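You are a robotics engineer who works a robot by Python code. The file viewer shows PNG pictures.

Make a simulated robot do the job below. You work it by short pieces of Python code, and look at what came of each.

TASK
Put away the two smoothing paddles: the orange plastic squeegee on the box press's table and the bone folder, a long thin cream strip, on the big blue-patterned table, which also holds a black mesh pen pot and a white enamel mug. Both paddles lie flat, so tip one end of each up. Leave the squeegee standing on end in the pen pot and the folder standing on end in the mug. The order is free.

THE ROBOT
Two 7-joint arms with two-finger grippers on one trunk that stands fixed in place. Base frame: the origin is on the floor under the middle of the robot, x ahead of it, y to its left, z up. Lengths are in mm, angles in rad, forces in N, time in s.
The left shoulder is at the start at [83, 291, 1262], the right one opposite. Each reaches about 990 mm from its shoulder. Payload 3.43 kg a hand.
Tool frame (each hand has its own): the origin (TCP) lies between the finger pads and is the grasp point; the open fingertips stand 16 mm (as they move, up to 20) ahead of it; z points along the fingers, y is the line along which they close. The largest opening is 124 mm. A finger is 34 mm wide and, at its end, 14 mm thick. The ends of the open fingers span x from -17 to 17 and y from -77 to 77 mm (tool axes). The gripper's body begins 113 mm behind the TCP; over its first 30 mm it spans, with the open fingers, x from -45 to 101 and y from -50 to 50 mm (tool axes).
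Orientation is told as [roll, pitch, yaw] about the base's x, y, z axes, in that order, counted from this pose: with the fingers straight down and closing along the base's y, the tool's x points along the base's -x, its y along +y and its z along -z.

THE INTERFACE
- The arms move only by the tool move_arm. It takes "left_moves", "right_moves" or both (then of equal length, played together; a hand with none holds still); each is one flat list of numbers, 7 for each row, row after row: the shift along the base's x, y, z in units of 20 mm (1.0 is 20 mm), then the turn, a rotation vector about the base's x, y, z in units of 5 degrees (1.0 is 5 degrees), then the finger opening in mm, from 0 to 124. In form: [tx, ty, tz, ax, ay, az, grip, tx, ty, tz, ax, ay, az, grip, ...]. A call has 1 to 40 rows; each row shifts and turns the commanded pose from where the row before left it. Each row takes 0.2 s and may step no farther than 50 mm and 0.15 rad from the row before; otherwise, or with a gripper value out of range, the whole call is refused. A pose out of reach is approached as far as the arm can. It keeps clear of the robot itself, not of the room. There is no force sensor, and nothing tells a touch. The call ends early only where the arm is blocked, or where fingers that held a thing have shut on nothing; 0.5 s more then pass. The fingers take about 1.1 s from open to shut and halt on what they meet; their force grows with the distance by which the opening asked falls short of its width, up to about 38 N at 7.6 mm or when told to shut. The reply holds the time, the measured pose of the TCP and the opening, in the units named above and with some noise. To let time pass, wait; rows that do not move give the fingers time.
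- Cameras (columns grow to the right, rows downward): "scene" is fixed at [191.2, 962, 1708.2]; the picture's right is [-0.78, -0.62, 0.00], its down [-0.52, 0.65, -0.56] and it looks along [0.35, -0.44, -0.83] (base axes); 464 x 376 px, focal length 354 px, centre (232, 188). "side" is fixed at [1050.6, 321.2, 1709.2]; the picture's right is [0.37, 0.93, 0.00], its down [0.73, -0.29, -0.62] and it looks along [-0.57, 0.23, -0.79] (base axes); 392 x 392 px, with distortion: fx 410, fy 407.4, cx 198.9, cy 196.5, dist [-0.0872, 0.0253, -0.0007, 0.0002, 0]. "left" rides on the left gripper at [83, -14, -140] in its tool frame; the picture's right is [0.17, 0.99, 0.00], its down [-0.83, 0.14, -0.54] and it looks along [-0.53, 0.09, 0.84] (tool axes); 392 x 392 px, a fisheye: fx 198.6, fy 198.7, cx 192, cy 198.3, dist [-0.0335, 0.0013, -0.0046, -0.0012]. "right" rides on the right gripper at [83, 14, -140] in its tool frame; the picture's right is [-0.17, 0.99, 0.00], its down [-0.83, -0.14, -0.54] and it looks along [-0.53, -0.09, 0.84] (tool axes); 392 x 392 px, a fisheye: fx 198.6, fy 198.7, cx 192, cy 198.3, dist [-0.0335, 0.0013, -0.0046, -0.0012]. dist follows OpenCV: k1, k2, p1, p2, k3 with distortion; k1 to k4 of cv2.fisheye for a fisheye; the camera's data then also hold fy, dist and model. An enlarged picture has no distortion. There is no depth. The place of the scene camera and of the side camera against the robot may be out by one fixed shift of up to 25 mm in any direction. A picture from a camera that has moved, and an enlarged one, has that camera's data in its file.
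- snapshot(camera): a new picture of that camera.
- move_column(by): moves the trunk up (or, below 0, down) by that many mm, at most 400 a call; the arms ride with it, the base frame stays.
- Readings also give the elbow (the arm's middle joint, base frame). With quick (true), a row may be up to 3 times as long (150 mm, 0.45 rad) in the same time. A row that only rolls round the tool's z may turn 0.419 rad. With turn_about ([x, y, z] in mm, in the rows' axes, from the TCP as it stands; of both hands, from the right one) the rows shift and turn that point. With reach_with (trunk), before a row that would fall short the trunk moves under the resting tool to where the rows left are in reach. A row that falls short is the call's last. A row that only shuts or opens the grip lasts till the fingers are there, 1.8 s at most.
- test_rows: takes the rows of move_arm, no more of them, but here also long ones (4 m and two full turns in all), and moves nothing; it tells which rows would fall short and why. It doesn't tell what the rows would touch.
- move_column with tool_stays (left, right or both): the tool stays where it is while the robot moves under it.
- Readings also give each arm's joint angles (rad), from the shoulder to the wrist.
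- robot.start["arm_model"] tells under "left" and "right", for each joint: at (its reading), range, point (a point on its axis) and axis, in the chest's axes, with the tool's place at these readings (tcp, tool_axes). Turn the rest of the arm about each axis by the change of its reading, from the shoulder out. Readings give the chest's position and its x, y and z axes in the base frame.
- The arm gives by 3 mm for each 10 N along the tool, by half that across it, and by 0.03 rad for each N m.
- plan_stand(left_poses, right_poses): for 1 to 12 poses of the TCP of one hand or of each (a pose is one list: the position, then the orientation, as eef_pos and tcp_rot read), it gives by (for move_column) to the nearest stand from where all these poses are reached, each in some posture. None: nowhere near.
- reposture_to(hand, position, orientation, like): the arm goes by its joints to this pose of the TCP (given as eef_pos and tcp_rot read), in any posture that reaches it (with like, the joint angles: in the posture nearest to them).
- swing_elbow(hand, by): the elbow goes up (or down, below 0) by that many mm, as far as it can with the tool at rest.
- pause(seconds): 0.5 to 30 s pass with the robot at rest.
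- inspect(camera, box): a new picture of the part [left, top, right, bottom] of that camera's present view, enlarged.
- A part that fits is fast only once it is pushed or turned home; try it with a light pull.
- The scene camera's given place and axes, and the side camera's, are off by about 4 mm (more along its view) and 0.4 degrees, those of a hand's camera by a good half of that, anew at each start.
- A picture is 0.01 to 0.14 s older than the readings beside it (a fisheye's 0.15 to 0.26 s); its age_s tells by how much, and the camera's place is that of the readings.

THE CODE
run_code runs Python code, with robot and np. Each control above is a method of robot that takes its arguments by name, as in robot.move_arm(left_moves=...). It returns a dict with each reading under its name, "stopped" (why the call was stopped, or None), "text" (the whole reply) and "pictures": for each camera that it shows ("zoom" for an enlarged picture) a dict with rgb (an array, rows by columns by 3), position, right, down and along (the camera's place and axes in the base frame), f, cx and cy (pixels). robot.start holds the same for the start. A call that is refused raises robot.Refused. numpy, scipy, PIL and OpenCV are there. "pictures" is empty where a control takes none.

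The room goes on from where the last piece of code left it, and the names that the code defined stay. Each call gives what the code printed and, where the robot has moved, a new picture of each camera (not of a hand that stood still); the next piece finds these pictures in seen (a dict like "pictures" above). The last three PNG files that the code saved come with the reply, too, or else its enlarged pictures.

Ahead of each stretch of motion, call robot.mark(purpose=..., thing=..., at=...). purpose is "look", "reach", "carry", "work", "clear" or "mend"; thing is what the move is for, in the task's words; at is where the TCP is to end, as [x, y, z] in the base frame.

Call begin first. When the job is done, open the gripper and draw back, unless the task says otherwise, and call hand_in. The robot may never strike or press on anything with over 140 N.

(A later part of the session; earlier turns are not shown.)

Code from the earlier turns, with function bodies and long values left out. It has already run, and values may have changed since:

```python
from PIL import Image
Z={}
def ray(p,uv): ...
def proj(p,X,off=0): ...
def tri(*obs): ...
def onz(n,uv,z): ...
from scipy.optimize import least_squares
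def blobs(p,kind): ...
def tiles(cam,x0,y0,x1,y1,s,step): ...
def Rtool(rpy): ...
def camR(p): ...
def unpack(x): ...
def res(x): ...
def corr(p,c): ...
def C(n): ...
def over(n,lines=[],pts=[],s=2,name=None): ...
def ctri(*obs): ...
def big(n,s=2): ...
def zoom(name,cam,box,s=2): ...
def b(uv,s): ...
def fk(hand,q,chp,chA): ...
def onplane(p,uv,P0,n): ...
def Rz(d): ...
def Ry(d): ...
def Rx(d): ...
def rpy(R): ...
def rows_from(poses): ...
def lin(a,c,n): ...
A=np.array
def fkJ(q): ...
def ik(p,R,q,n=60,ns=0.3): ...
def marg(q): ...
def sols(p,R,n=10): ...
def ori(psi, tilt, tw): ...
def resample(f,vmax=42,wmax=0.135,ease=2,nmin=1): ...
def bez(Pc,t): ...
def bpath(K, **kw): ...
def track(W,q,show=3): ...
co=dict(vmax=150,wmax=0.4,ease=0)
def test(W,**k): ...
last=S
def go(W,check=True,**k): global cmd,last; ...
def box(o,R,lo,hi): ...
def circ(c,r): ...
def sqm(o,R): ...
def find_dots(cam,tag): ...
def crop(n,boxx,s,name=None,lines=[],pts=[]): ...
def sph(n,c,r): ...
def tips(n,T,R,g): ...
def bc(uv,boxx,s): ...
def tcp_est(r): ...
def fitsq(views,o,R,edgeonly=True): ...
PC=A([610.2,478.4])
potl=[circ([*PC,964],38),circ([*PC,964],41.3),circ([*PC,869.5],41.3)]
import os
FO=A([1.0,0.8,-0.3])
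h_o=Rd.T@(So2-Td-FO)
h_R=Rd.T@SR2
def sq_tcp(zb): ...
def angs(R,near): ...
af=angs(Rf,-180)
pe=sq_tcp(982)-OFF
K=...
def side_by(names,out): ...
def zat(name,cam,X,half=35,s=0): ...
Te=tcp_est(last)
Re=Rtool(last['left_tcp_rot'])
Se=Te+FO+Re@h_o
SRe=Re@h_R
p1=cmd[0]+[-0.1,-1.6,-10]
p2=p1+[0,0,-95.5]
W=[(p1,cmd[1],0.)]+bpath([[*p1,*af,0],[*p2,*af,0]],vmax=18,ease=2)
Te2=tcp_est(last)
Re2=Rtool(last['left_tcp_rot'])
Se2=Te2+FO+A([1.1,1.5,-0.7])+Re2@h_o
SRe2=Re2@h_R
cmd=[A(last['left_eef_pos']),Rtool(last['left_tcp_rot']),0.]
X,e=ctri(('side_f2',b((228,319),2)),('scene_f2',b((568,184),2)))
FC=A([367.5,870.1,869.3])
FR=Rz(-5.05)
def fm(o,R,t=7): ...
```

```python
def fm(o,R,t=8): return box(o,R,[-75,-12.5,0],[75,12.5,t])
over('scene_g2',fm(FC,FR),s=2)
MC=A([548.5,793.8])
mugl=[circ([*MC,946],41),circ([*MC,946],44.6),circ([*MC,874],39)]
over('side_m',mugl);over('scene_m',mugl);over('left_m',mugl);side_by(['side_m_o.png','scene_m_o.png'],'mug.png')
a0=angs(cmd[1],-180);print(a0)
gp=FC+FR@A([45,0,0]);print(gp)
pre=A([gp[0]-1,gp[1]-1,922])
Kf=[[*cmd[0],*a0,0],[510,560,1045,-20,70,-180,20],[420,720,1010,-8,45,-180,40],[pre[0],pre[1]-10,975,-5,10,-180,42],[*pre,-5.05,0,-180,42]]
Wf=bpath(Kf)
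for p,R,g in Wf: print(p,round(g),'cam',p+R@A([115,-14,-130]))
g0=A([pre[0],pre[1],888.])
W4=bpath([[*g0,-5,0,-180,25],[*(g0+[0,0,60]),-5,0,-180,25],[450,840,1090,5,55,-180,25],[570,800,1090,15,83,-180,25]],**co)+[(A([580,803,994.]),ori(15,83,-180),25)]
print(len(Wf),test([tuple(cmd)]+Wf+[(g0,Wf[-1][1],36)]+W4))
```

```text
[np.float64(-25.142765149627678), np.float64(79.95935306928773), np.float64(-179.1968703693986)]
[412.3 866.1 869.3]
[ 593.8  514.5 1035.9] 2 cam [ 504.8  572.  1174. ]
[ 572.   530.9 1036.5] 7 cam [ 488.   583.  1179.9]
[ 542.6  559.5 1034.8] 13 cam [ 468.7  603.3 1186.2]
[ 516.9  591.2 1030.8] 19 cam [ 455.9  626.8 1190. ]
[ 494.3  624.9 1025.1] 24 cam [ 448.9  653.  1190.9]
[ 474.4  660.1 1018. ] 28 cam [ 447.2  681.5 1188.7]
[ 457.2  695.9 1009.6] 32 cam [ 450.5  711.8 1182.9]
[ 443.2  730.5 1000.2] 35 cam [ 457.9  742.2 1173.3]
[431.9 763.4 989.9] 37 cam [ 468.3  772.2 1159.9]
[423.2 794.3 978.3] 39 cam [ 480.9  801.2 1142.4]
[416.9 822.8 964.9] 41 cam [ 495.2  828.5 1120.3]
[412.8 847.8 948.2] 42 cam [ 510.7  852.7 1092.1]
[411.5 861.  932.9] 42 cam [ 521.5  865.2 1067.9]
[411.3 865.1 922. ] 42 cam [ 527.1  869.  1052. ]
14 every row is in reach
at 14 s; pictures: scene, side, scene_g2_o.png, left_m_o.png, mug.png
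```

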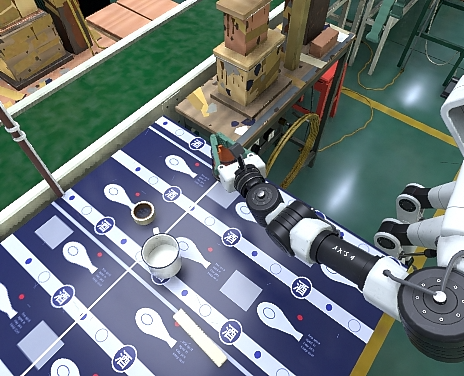

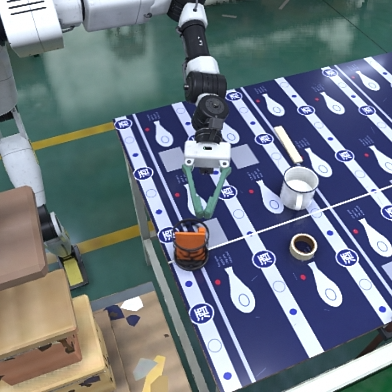

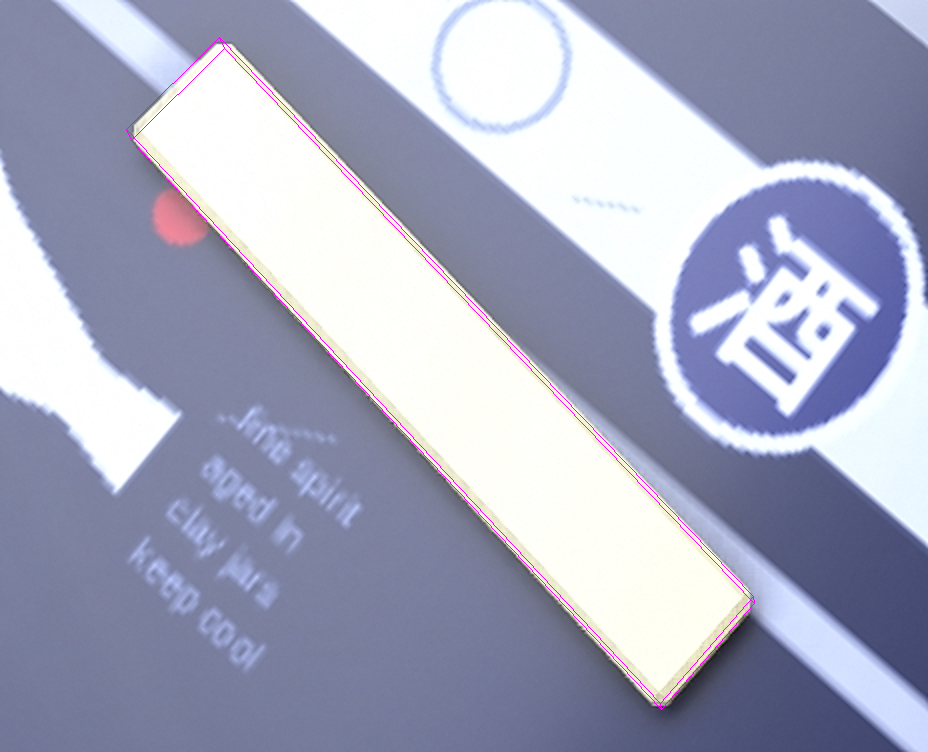

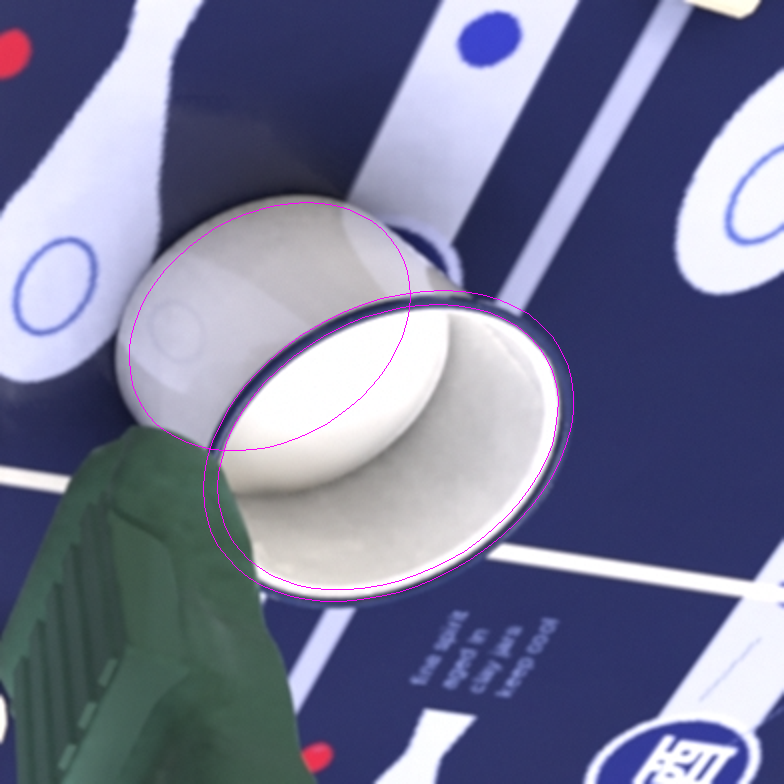

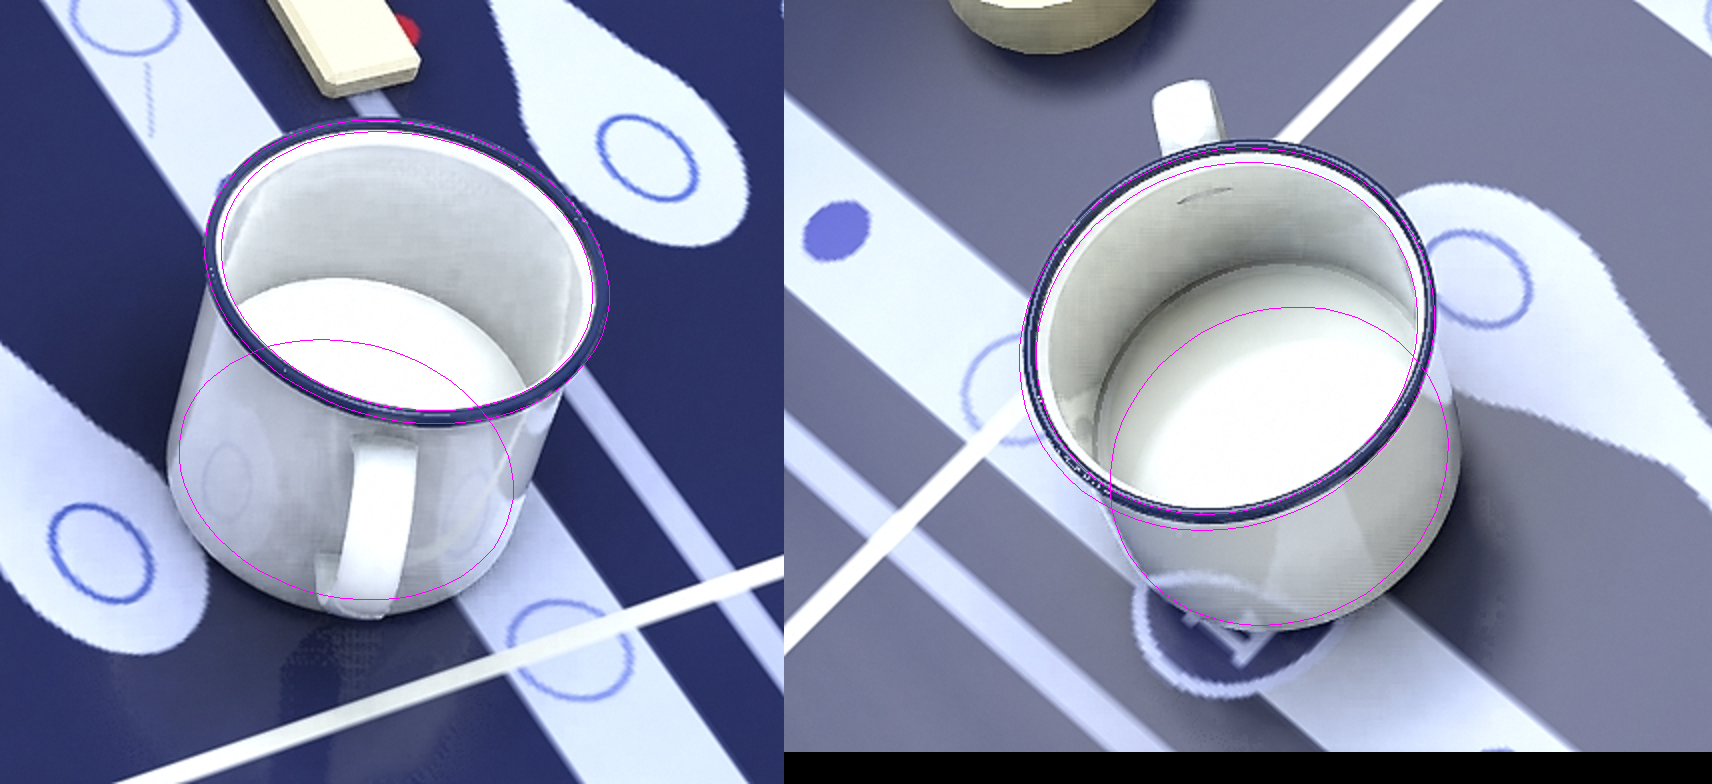

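```python
ob=[('side_m',uv) for uv in [(245,299),(290,282),(340,278),(400,287),(460,316),(505,355),(525,384)]]+[('scene_m',(u-784,v)) for u,v in [(1100,420),(1115,362),(1160,305),(1220,274),(1290,263),(1350,275),(1405,312)]]+[('left_m',uv) for uv in [(449,330),(425,400),(370,455),(300,486),(245,493)]]
def rs(x): return [np.linalg.norm(onz(C(n),b(uv,2),x[2])[:2]-x[:2])-x[3] for n,uv in ob]
s2=least_squares(rs,[*MC,895,39]);print('floor',s2.x,np.round(s2.fun,1))
ob2=[('side_m',uv) for uv in [(210,250),(250,160),(380,122),(520,160),(602,290),(560,385),(440,418),(280,368)]]+[('scene_m',(u-784,v)) for u,v in [(1028,350),(1085,222),(1250,146),(1380,192),(1430,295),(1375,440),(1215,516),(1075,465)]]
def rs2(x): return [np.linalg.norm(onz(C(n),b(uv,2),x[2])[:2]-x[:2])-x[3] for n,uv in ob2]
s3=least_squares(rs2,[*MC,946,43]);print('rim',s3.x,np.round(s3.fun,1))
robot.mark(purpose='reach',thing='bone folder',at=[412,866,888])
r=go(Wf)
Tg=tcp_est(last);Rg2=Rtool(last['left_tcp_rot']);print(Tg)
zat('side_h','side',Tg+[0,0,-20],33);zat('scene_h','scene',Tg+[0,0,-20],40);zoom('left_h','left',[135,135,260,260],0)
over('side_h',tips('side_h',Tg+FO,Rg2,42),s=3);over('scene_h',tips('scene_h',Tg+FO,Rg2,42),s=2);over('left_h',fm(FC,FR),s=2)
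```

```text
floor [548.5 792.7 897.6  38.9] [ 0.3  0.1 -0.2 -0.2 -0.5  0.1  0.7 -1.1 -0.2  0.4 -0.3 -0.4 -0.2  0.2
  0.3 -0.  -0.1  0.   1.2]
rim [548.8 792.8 947.6  43.3] [-0.4  0.3 -0.1  1.  -0.   1.3  0.2  0.  -0.5 -1.1 -0.1  0.3  0.2 -0.4
 -0.3 -0.5]
14 rows; stopped: None
time: 17.7
left_eef_pos: [410.5, 864.9, 923.1]
left_tcp_rot: [0.0, -0.001, 3.054]
left_gripper_width: 41.9
left_joint angles: [-0.867, 1.904, 1.031, 0.586, -1.414, 0.337, -2.3]
left_elbow: [237.2, 645.1, 1275.1]
right_eef_pos: [431.6, 35.4, 1194.6]
right_tcp_rot: [0.001, 0.0, 0.001]
right_gripper_width: 124.0
right_joint angles: [2.779, -0.028, -1.587, 1.662, -1.459, 0.681, -2.99]
right_elbow: [379.2, -247.0, 1507.0]
left joints allow a turn about the tool's z of: [2.967, -5.236]
trunk travel left (down, up): [-419.0, 172.0]
chest position: [65.8, -0.4, 1272.8]
chest axes: [[0.8685, 0.0, -0.4956], [0.0001, 1.0, 0.0001], [0.4956, -0.0002, 0.8685]]
err [-0.8 -0.2  1.1] [0.  0.1 0. ]
[410.8 864.9 923.7]
at 18 s; pictures: scene, left, side, side_h_o.png, scene_h_o.png, left_h_o.png
```

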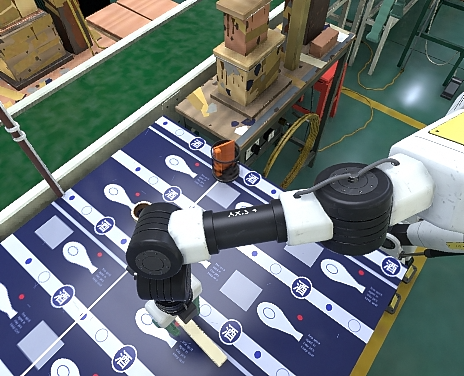

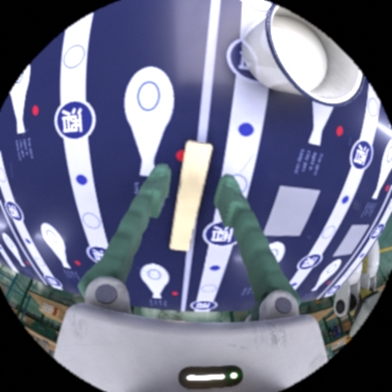

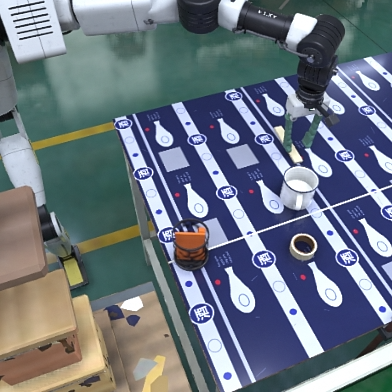

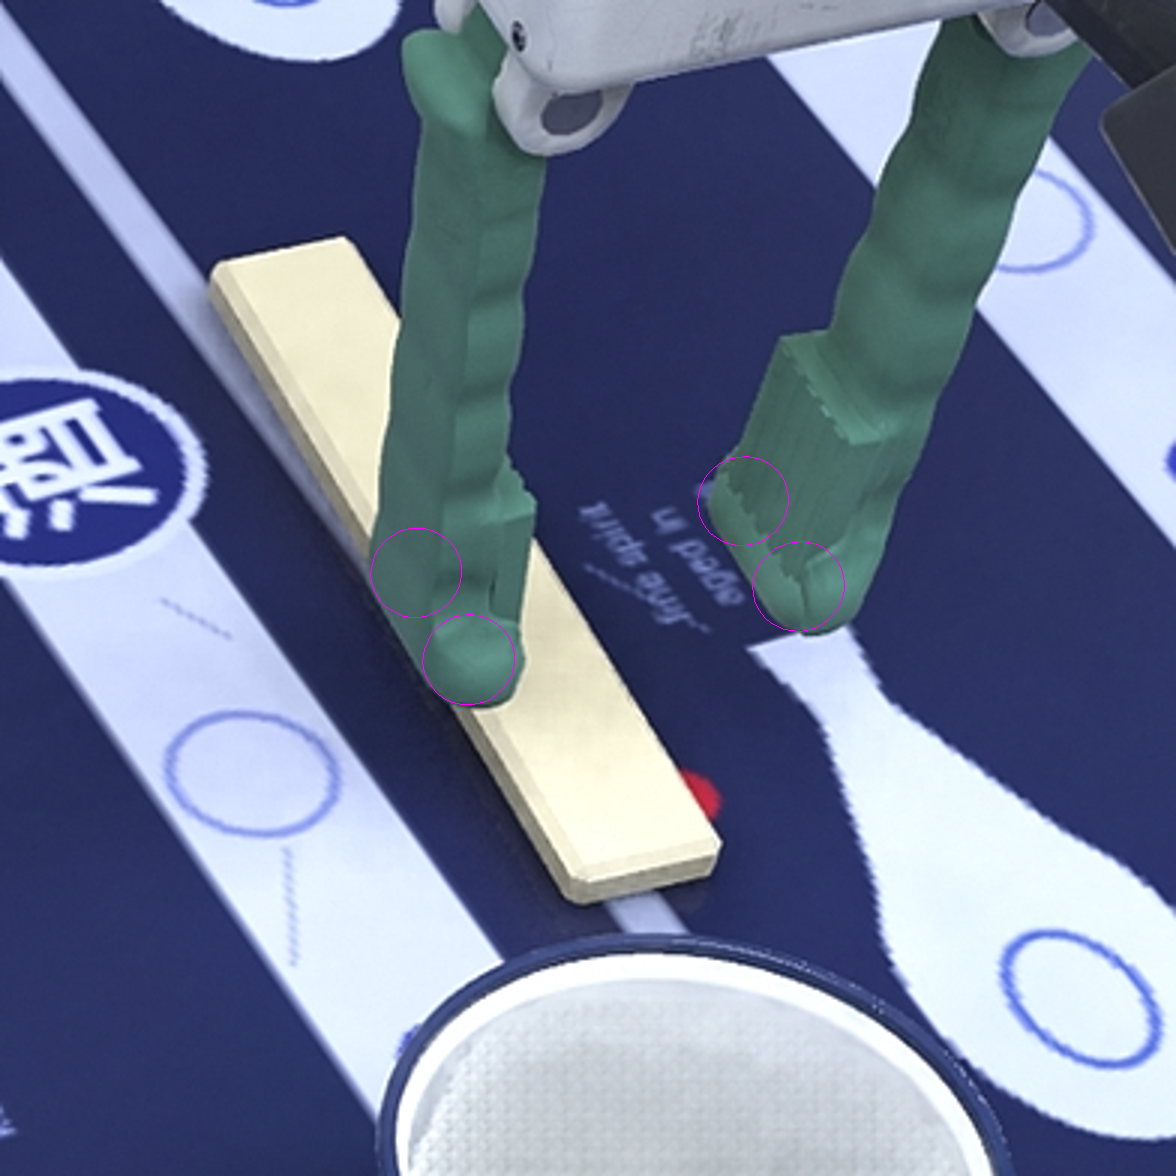

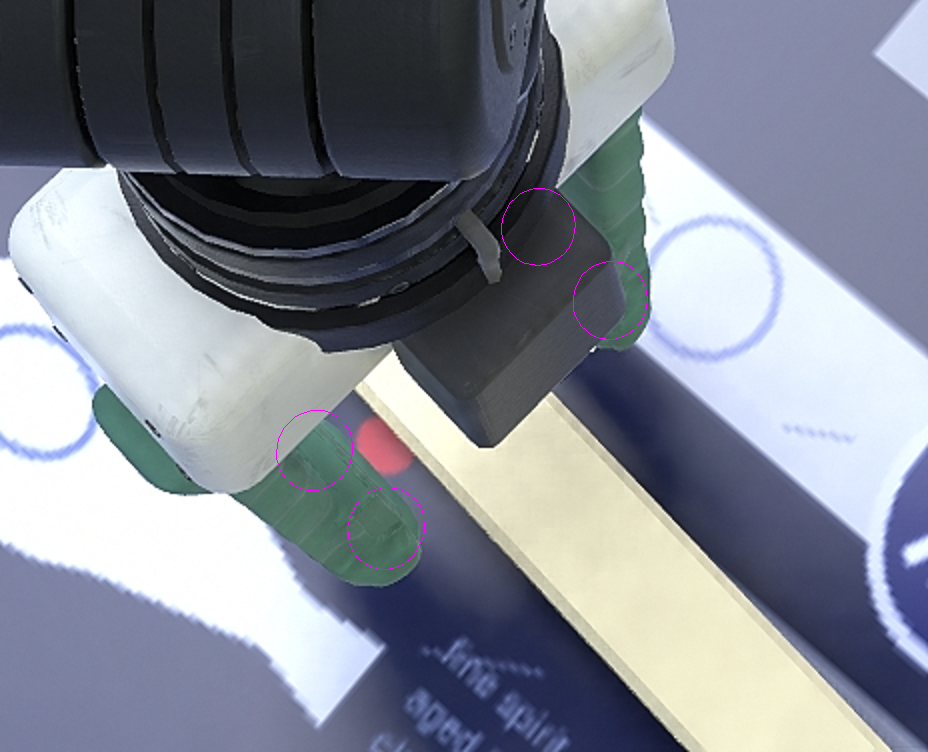

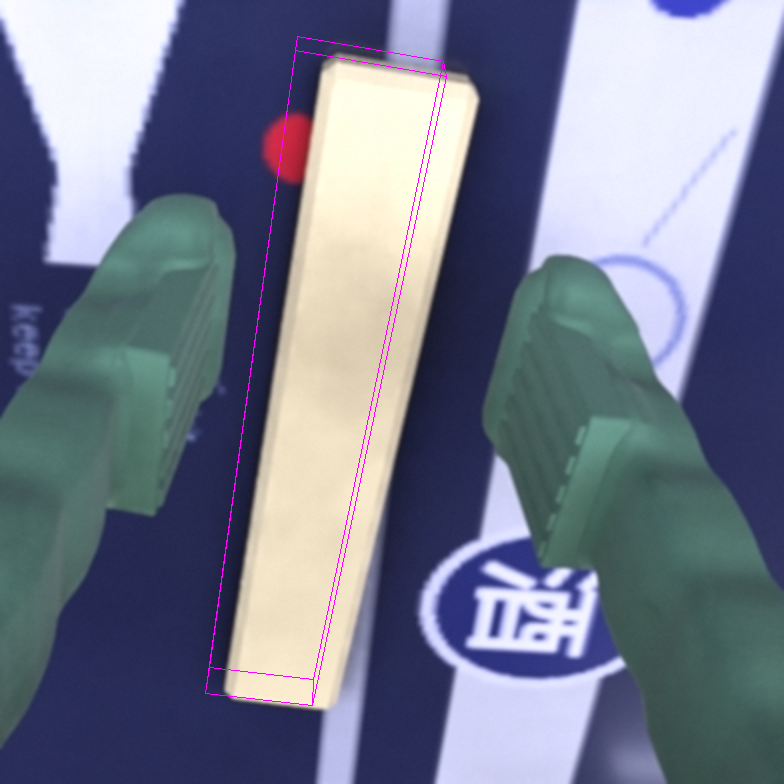

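```python
g1=cmd[0]+[0,-1.0,-35.5]
r=go(bpath([[*cmd[0],-5.05,0,-180,42],[*g1,-5.05,0,-180,36]],vmax=14,ease=1))
print(tcp_est(last))
zoom('left_i','left',[135,135,260,260],2)
r=go([(cmd[0],cmd[1],0.)],check=False)
Tj=tcp_est(last);Rj=Rtool(last['left_tcp_rot']);print(Tj)
zoom('left_j','left',[135,135,260,260],2);zat('side_j','side',Tj+[-20,0,-10],33,3)
```

```text
4 rows; stopped: None
time: 18.8
left_eef_pos: [410.1, 861.9, 889.7]
left_tcp_rot: [0.0, -0.003, 3.054]
left_gripper_width: 36.7
left_joint angles: [-0.925, 1.904, 0.949, 0.644, -1.292, 0.419, -2.206]
left_elbow: [233.1, 646.6, 1264.2]
right_eef_pos: [431.5, 35.3, 1194.5]
right_tcp_rot: [0.001, 0.0, 0.001]
right_gripper_width: 124.0
right_joint angles: [2.777, -0.028, -1.587, 1.662, -1.459, 0.681, -2.99]
right_elbow: [378.2, -247.7, 1503.4]
left joints allow a turn about the tool's z of: [3.142, -5.411]
trunk travel left (down, up): [-419.0, 172.0]
chest position: [65.6, 0.1, 1273.2]
chest axes: [[0.869, 0.0001, -0.4949], [0.0, 1.0, 0.0003], [0.4949, -0.0003, 0.869]]
err [-1.2 -2.2  3.2] [0.  0.2 0. ]
[410.3 862.5 889.4]
1 rows; stopped: None
time: 20.2
left_eef_pos: [411.9, 861.8, 888.1]
left_tcp_rot: [0.0, -0.003, 3.055]
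left_gripper_width: 25.9
left_joint angles: [-0.927, 1.906, 0.951, 0.646, -1.288, 0.419, -2.203]
left_elbow: [233.1, 646.6, 1264.2]
right_eef_pos: [431.8, 35.4, 1194.4]
right_tcp_rot: [0.001, 0.002, 0.001]
right_gripper_width: 124.0
right_joint angles: [2.777, -0.028, -1.587, 1.662, -1.459, 0.681, -2.99]
right_elbow: [378.2, -247.7, 1503.4]
left joints allow a turn about the tool's z of: [3.142, -5.411]
trunk travel left (down, up): [-419.0, 172.0]
chest position: [66.0, 0.1, 1273.2]
chest axes: [[0.8688, 0.0001, -0.4952], [0.0, 1.0, 0.0002], [0.4952, -0.0002, 0.8688]]
err [ 0.6 -2.3  1.6] [0.  0.2 0.1]
[412.6 862.  888.2]
at 20 s; pictures: scene, left, side, left_i.png, left_j.png, side_j.png
```

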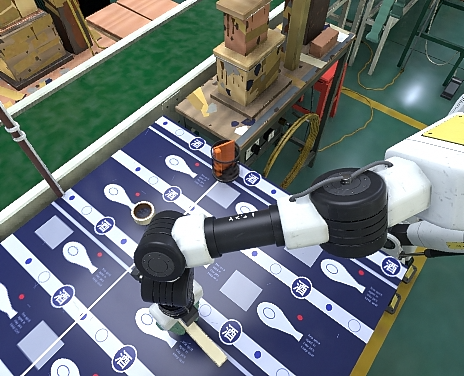

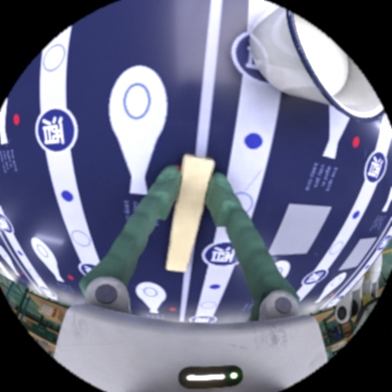

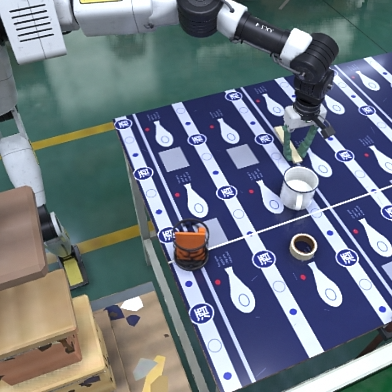

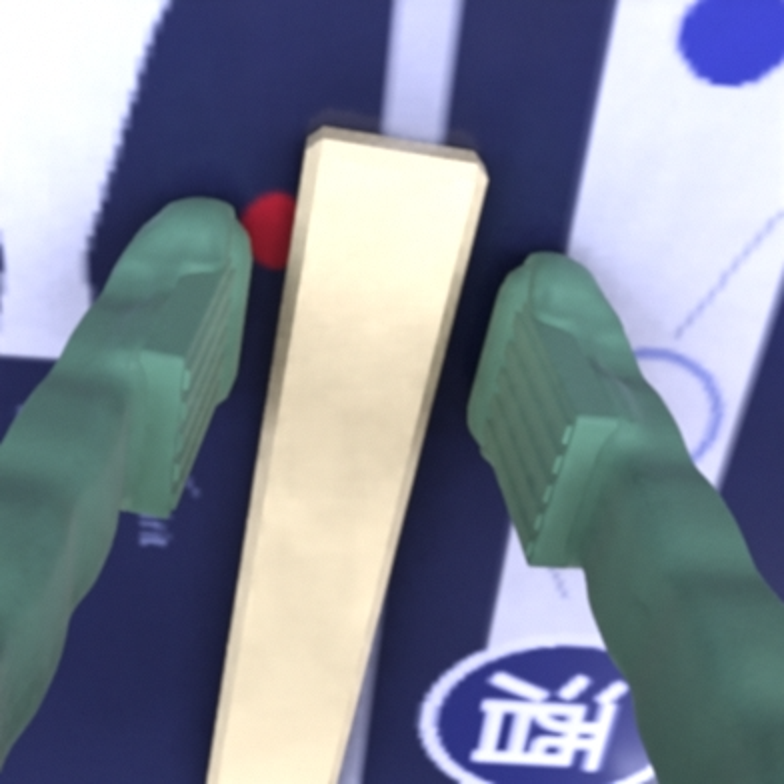

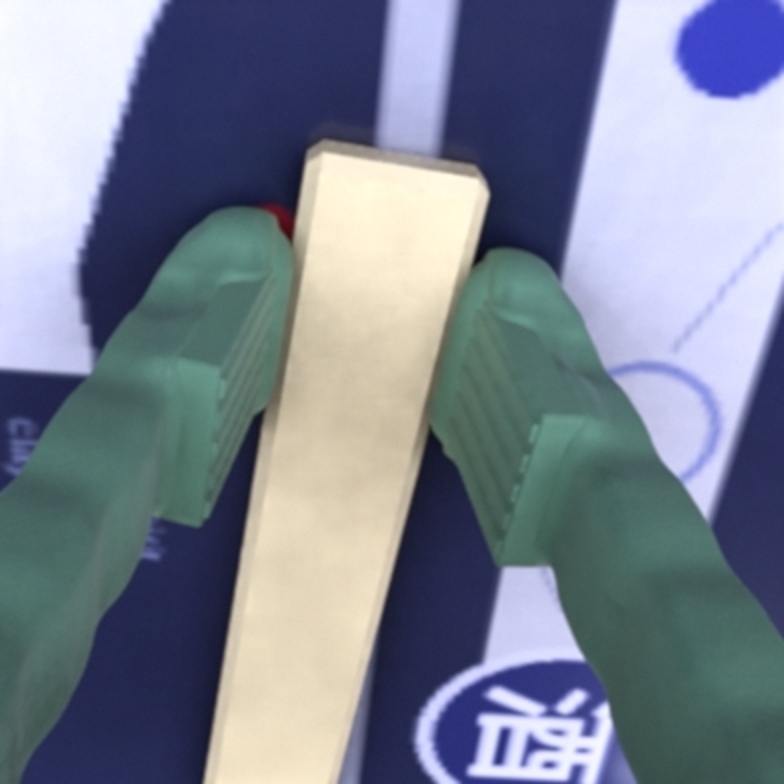

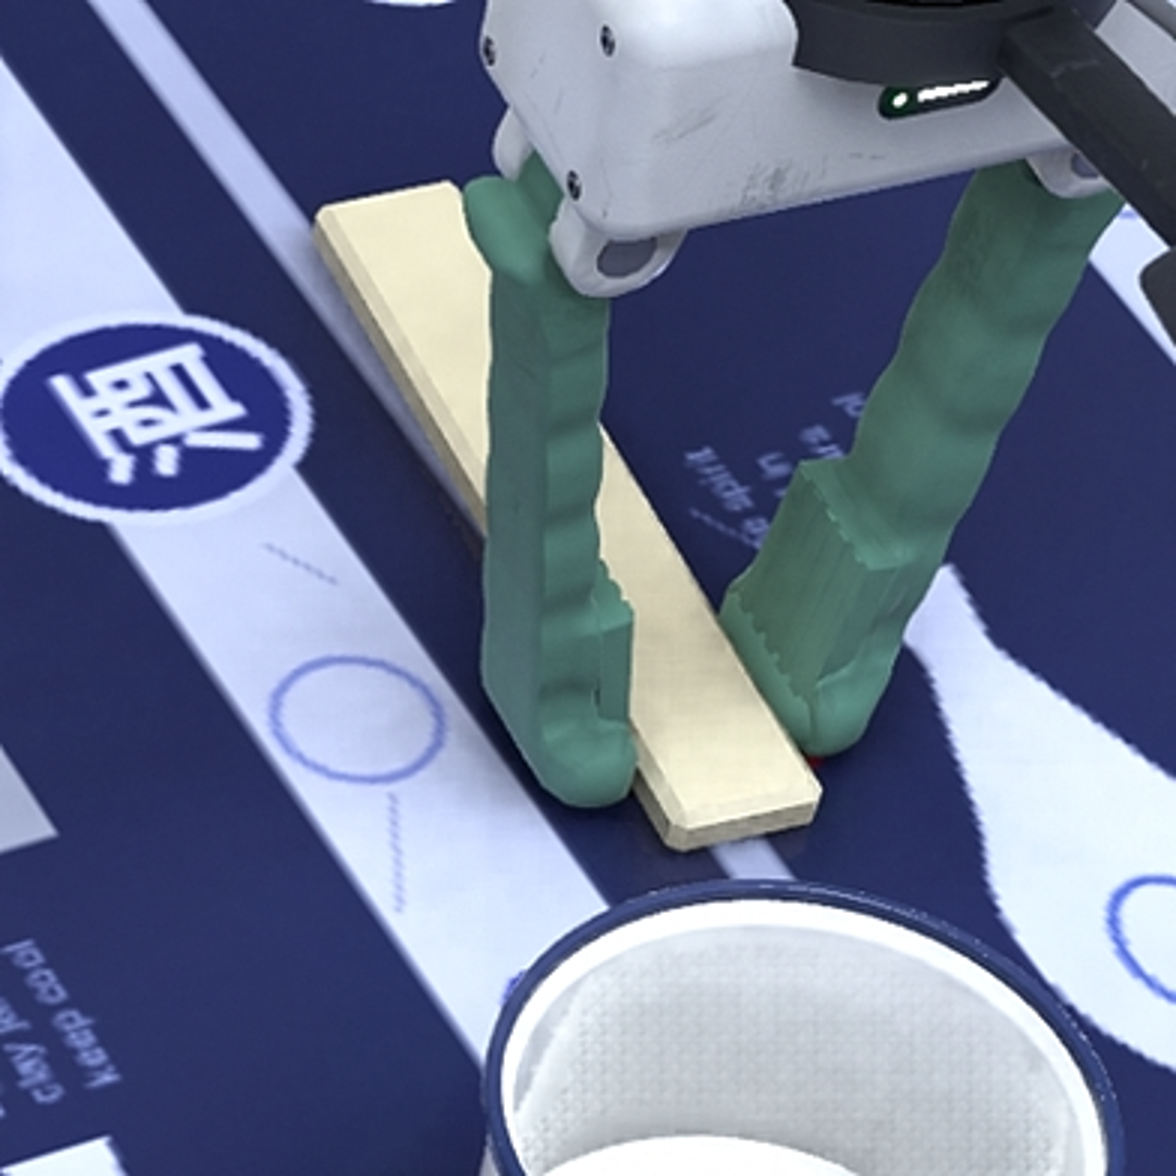

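```python
robot.mark(purpose='carry',thing='bone folder',at=[568,798,1018])
r=go(bpath([[*cmd[0],-5.05,0,-180,0],[*(cmd[0]+[1,-3,38]),-5.05,0,-180,0]],vmax=25,ease=1))
Tk=tcp_est(last);Rk=Rtool(last['left_tcp_rot']);print(Tk)
FO2=A([0.8,2.4,-0.3])
Fk=FC+[0.3,-1.0,0]+(Tk-A([412.2,862.2,888.3]))
zoom('left_k','left',[135,135,260,260],2);zat('side_k','side',Tk+[-30,0,-10],33);zat('scene_k','scene',Tk+[-50,0,-10],42)
over('side_k',fm(Fk,FR),s=3);over('scene_k',fm(Fk,FR),s=2)
```

```text
3 rows; stopped: None
time: 21.3
left_eef_pos: [412.0, 860.5, 925.0]
left_tcp_rot: [0.0, -0.003, 3.055]
left_gripper_width: 25.9
left_joint angles: [-0.696, 1.899, 0.742, 0.716, -1.325, 0.44, -2.178]
left_elbow: [227.7, 646.1, 1289.2]
right_eef_pos: [432.1, 35.9, 1194.2]
right_tcp_rot: [-0.001, 0.002, 0.001]
right_gripper_width: 124.0
right_joint angles: [2.777, -0.028, -1.587, 1.662, -1.459, 0.681, -2.99]
right_elbow: [378.2, -247.7, 1503.4]
left joints allow a turn about the tool's z of: [2.967, -5.236]
trunk travel left (down, up): [-419.0, 172.0]
chest position: [66.3, 0.3, 1273.4]
chest axes: [[0.8686, -0.0001, -0.4956], [0.0, 1.0, -0.0002], [0.4956, 0.0002, 0.8686]]
err [-0.3 -0.6  0.5] [0.  0.2 0.1]
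[412.3 860.3 925.8]
at 21 s; pictures: scene, left, side, left_k.png, side_k_o.png, scene_k_o.png
```

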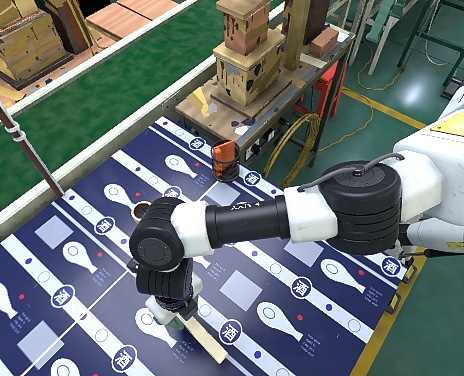

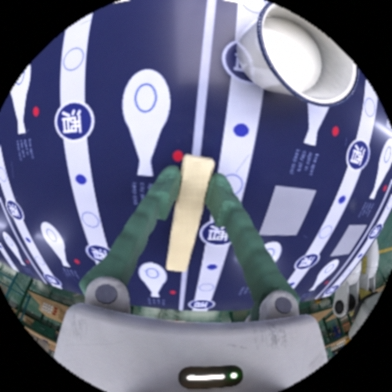

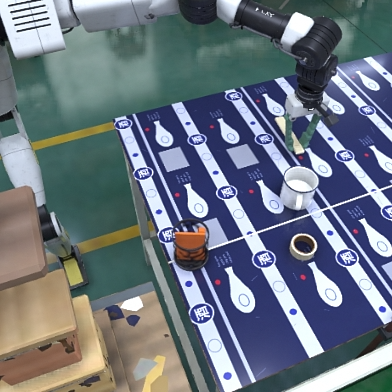

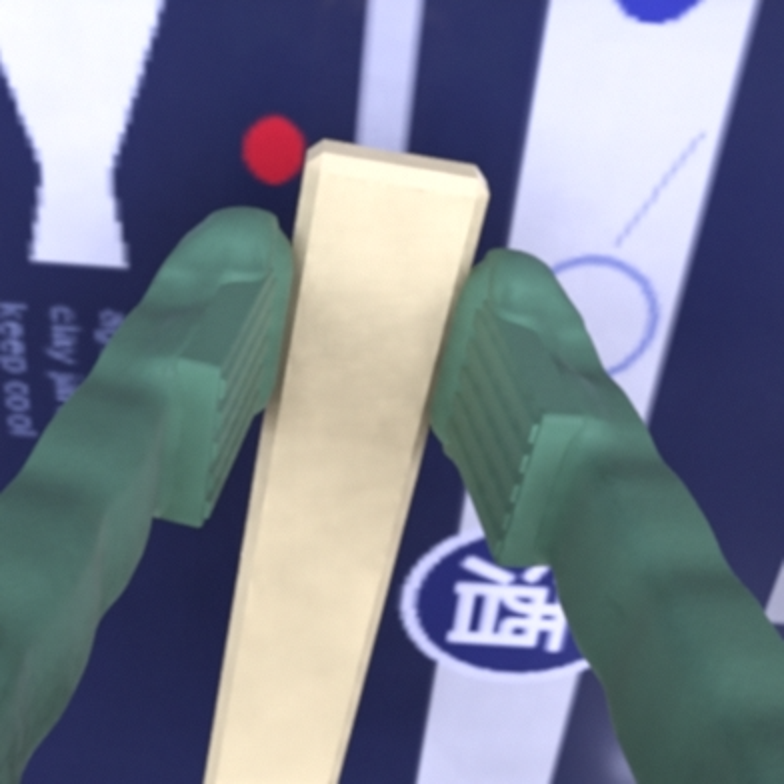

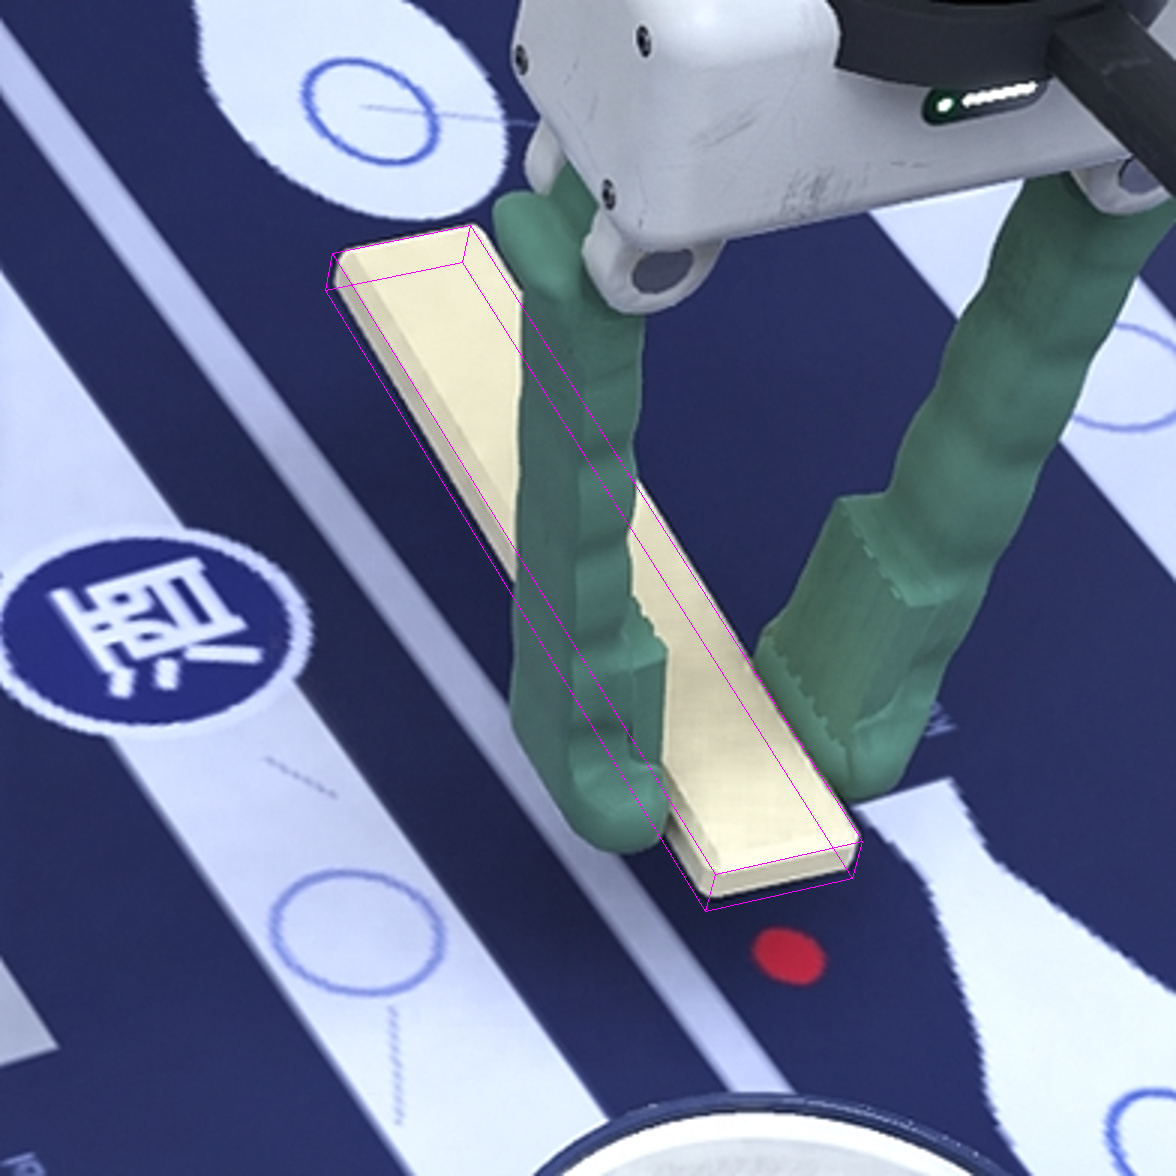

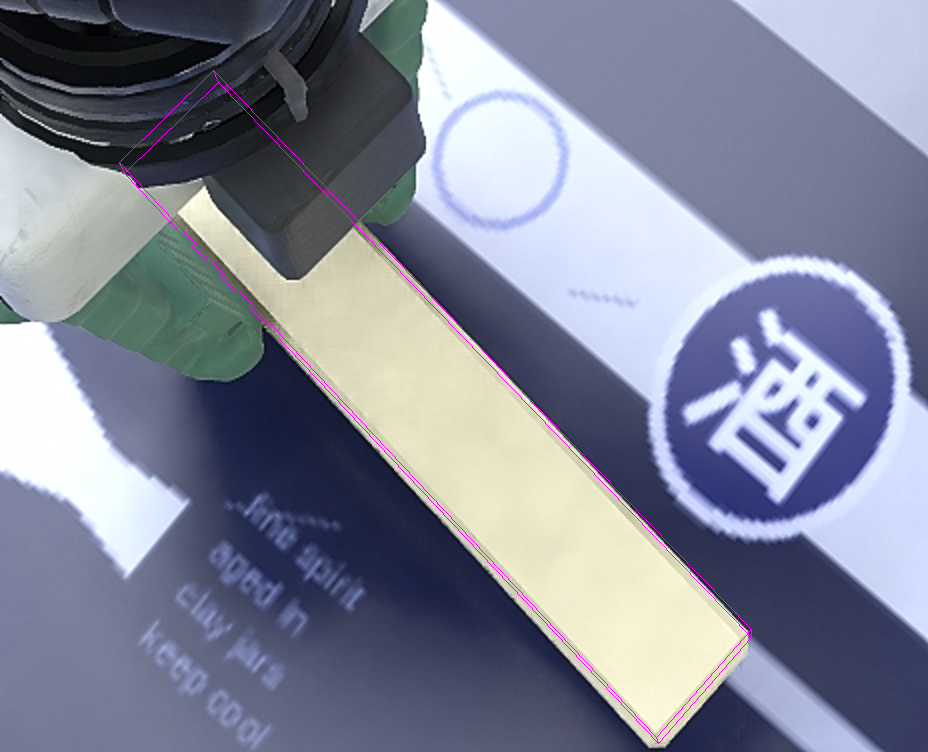

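```python
Fk2=Fk+[-0.3,0.7,0.3]
f_o=Rk.T@(Fk2-Tk-FO2);f_R=Rk.T@FR;print(f_o,f_R.round(3).tolist())
MC=A([548.7,792.8]);psi=35;lean=5
FRf=Rz(psi)@Ry(-(90-lean));Rff=FRf@f_R.T;aff=angs(Rff,-180);hd=Rz(psi)[:,0]
def f_tcp(d,z): return A([*MC,z])+hd*d-FRf@A([-75,0,0])-Rff@f_o   # d: front bottom edge from the mug's axis
OFF2=FO2+[0,-0.5,1.3]
pe=f_tcp(20,964)-OFF2;print(aff,pe,f_tcp(29.5,898))
K=[[*cmd[0],-5.05,0,-180,0],[418,855,1000,0,15,-180,0],[450,825,1110,20,60,-180,0],[*(pe+[-8,0,40]),*aff,0],[*pe,*aff,0]]
W=bpath(K,vmax=35,wmax=0.12)
cf=A([[-75,y,z] for y in(-12.5,12.5) for z in(0,8)])
for p,R,g in W:
    X=p+(R@(f_o[:,None]+f_R@cf.T)).T
    print(p,'bottom z',X[:,2].min().round(),'dist to mug axis',np.linalg.norm(X[:,:2]-MC,axis=1).min().round())
pl=f_tcp(29.5,898)
print(len(W),test([tuple(cmd)]+W+[(pl,Rff,0),(pl-[0,0,24],Rff,0),(pl-hd*100+[0,0,60],Rff,60)]))
```

```text
[-45.7  -1.2  18.5] [[1.0, 0.002, -0.003], [0.002, -1.0, 0.0], [-0.003, -0.0, -1.0]]
[np.float64(34.99973309462843), np.float64(84.82811286705653), np.float64(-179.91136992636322)] [ 558.6  796.9 1084.9] [ 567.1  804.3 1019.9]
[413.2 860.2 934.5] bottom z 911.0 dist to mug axis 264.0
[415.6 858.  951.7] bottom z 920.0 dist to mug axis 258.0
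[420.  854.4 973.8] bottom z 929.0 dist to mug axis 248.0
[425.4 850.5 993.1] bottom z 936.0 dist to mug axis 235.0
[ 431.7  846.4 1010.7] bottom z 942.0 dist to mug axis 219.0
[ 439.   842.1 1026.8] bottom z 948.0 dist to mug axis 202.0
[ 447.2  837.7 1041.6] bottom z 953.0 dist to mug axis 183.0
[ 456.3  833.1 1055.2] bottom z 958.0 dist to mug axis 162.0
[ 466.4  828.3 1067.6] bottom z 963.0 dist to mug axis 140.0
[ 477.6  823.4 1078.8] bottom z 968.0 dist to mug axis 116.0
[ 490.1  818.3 1088.4] bottom z 973.0 dist to mug axis 91.0
[ 504.   813.  1096.3] bottom z 977.0 dist to mug axis 65.0
[ 519.7  807.6 1101.6] bottom z 980.0 dist to mug axis 37.0
[ 538.1  801.8 1102.3] bottom z 980.0 dist to mug axis 7.0
[ 553.3  797.8 1095. ] bottom z 973.0 dist to mug axis 11.0
[ 558.6  796.9 1084.9] bottom z 963.0 dist to mug axis 15.0
16 every row is in reach
at 21 s; pictures: scene, side
```

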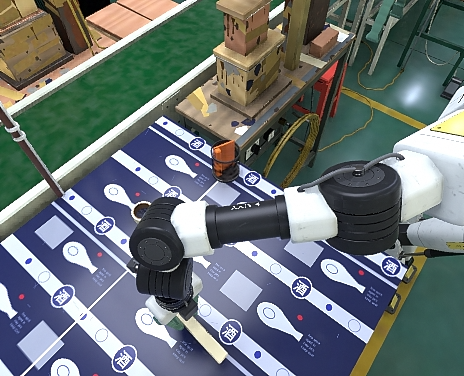

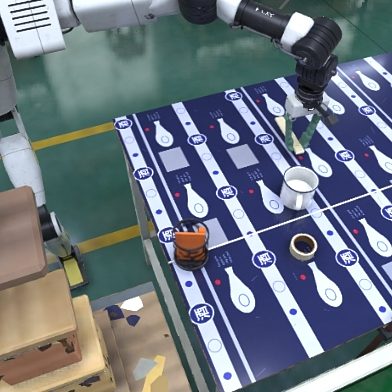

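```python
CH=[A(last['chest position']),A(last['chest axes']).T]
Wx=W+lin(W[-1],(pl-[0,0,24],Rff,0),4)
for ns in (0,0.02,0.15):
    q=A(last['left_joint angles']);o=[]
    for p,R,g in Wx:
        q,e,Pp=ik(p,R,q,12,ns);o.append(Pp[3])
    print(ns,q.round(2).tolist(),round(e,4),o[7],o[15],o[-1],'wrist',Pp[4],Pp[5])
print([onz(C('side0'),uv,869.3) for uv in [(113,119),(391,50)]])
```

```text
0 [0.3, 0.61, 0.55, 1.73, 0.01, -0.42, -2.51] 0.0 [  30.7  658.  1154.8] [ 42.2 552.  981.7] [ 44.6 524.4 958.1] wrist [294.5 636.6 998.3] [ 367.2  664.3 1018. ]
0.02 [0.23, 0.71, 0.46, 1.73, 0.13, -0.42, -2.41] 0.0 [  27.1  658.9 1159.6] [  26.1  574.9 1007.8] [ 30.  554.2 985.8] wrist [ 293.   639.3 1000.3] [ 367.2  664.3 1018. ]
0.15 [0.07, 0.98, 0.26, 1.72, 0.38, -0.47, -2.15] 0.0 [   8.8  662.8 1189.7] [   4.9  624.7 1085.4] [  21.3  615.5 1063.2] wrist [ 290.   647.1 1004.6] [ 367.3  664.3 1018. ]
[array([ 68.8, 425.6, 869.3]), array([  60.1, 1496. ,  869.3])]
at 21 s; pictures: none, as the robot has not moved
```

```python
def plan_f(ps):
    global psi,FRf,Rff,aff,hd,pe,pl
    psi=ps;FRf=Rz(psi)@Ry(-(90-lean));Rff=FRf@f_R.T;aff=angs(Rff,-180);hd=Rz(psi)[:,0]
    pe=f_tcp(20,964)-OFF2;pl=f_tcp(29.5,898)
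    K=[[*cmd[0],-5.05,0,-180,0],[418,855,1000,-5+(ps+5)*.12,15,-180,0],[450,825,1110,-5+(ps+5)*.62,60,-180,0],[*(pe+[-8,0,40]),*aff,0],[*pe,*aff,0]]
    return bpath(K,vmax=35,wmax=0.12)
for ps in (-20,-5,10,20):
    W=plan_f(ps);Wx=W+lin(W[-1],(pl-[0,0,24],Rff,0),4)
    for ns in (0,0.15):
        q=A(last['left_joint angles']);o=[]
        for p,R,g in Wx:
            q,e,Pp=ik(p,R,q,12,ns);o.append(Pp[3])
        print(ps,ns,q.round(2).tolist(),round(e,4),o[15],o[-1],'wrist',Pp[4])
    print(test([tuple(cmd)]+Wx+[(pl-hd*100+[0,0,60],Rff,60)]))
```

```text
-20 0 [0.49, 1.13, 0.35, 0.86, -0.88, 0.84, -2.61] 0.0 [  89.6  649.6 1119.7] [ 108.8  643.9 1108.2] wrist [ 283.2  856.2 1074.2]
-20 0.15 [0.23, 1.23, 0.17, 1.02, -0.17, 0.94, -2.06] 0.0 [  55.1  662.3 1160.4] [  79.1  655.6 1135.7] wrist [ 278.   829.4 1052.8]
every row is in reach
-5 0 [0.37, 0.85, 0.78, 1.22, -0.85, 0.34, -2.56] 0.0 [  62.2  604.9 1039.2] [  70.8  595.2 1025.6] wrist [ 252.9  802.6 1047.4]
-5 0.15 [0.03, 1.07, 0.5, 1.31, -0.21, 0.51, -2.11] 0.0 [  11.6  639.9 1113.9] [  28.5  635.8 1098.1] wrist [ 256.7  783.1 1044.6]
every row is in reach
10 0 [0.34, 0.67, 0.82, 1.49, -0.63, 0.02, -2.49] 0.0 [ 49.5 565.8 994. ] [ 55.2 549.3 977.6] wrist [ 251.5  738.3 1026.5]
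10 0.15 [0.02, 0.94, 0.55, 1.53, -0.11, 0.13, -2.13] 0.0 [  -7.1  618.5 1079.7] [   5.7  612.6 1064. ] wrist [ 253.9  730.7 1030.7]
every row is in reach
20 0 [0.33, 0.6, 0.77, 1.62, -0.43, -0.17, -2.49] 0.0 [ 44.5 555.6 984.7] [ 49.5 527.7 960. ] wrist [ 262.4  696.  1014.6]
20 0.15 [0.03, 0.91, 0.49, 1.64, 0.03, -0.11, -2.14] 0.0 [ -10.8  614.8 1075. ] [   3.   604.5 1052.6] wrist [ 262.5  695.4 1020.4]
every row is in reach
at 21 s; pictures: scene, side
```

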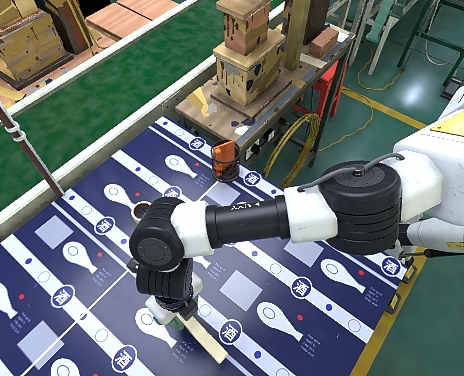

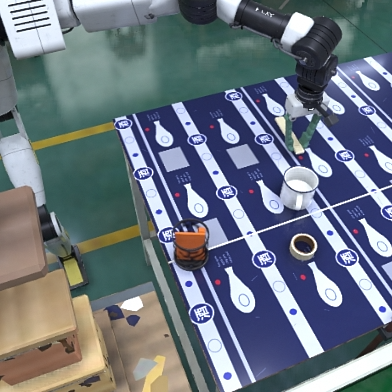

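```python
W=plan_f(0)
robot.mark(purpose='carry',thing='bone folder',at=[float(v) for v in pl.round()])
r=go(W)
def look_f(tag,extra=np.zeros(3)):
    T=tcp_est(last);R=Rtool(last['left_tcp_rot']);Fo=T+FO2+extra+R@f_o;Fr=R@f_R
    print('tcp',T,'bottom front edge',Fo+Fr@A([-75,0,0]),'axis',Fr[:,0].round(3).tolist())
    zat('side_'+tag,'side',Fo+[0,0,-15],44);zat('scene_'+tag,'scene',Fo+[0,0,-15],48);zoom('left_'+tag,'left',[110,140,290,320],2)
    over('side_'+tag,fm(Fo,Fr),s=3);over('scene_'+tag,fm(Fo,Fr),s=2)
    return T,R,Fo,Fr
Tl,Rl,Fol,Frl=look_f('l')
```

```text
15 rows; stopped: None
time: 24.8
left_eef_pos: [562.1, 787.4, 1086.1]
left_tcp_rot: [0.017, 1.48, -3.123]
left_gripper_width: 25.9
left_joint angles: [0.077, 0.96, 0.855, 1.536, -0.567, 0.227, -2.169]
left_elbow: [12.9, 622.5, 1074.2]
right_eef_pos: [431.8, 35.6, 1194.5]
right_tcp_rot: [-0.001, 0.0, 0.001]
right_gripper_width: 124.0
right_joint angles: [2.777, -0.028, -1.583, 1.66, -1.463, 0.679, -2.991]
right_elbow: [378.2, -247.7, 1503.4]
left joints allow a turn about the tool's z of: [1.222, -5.585]
trunk travel left (down, up): [-419.0, 172.0]
chest position: [66.1, 0.1, 1273.0]
chest axes: [[0.8684, 0.0, -0.4958], [0.0, 1.0, -0.0001], [0.4958, 0.0, 0.8684]]
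err [ 2.  -2.3  1.2] [-0.   0.   0.1]
tcp [ 562.1  787.7 1086.8] bottom front edge [570.6 791.3 964.6] axis [0.088, 0.0, 0.996]
at 25 s; pictures: scene, left, side, left_l.png, side_l_o.png, scene_l_o.png
```

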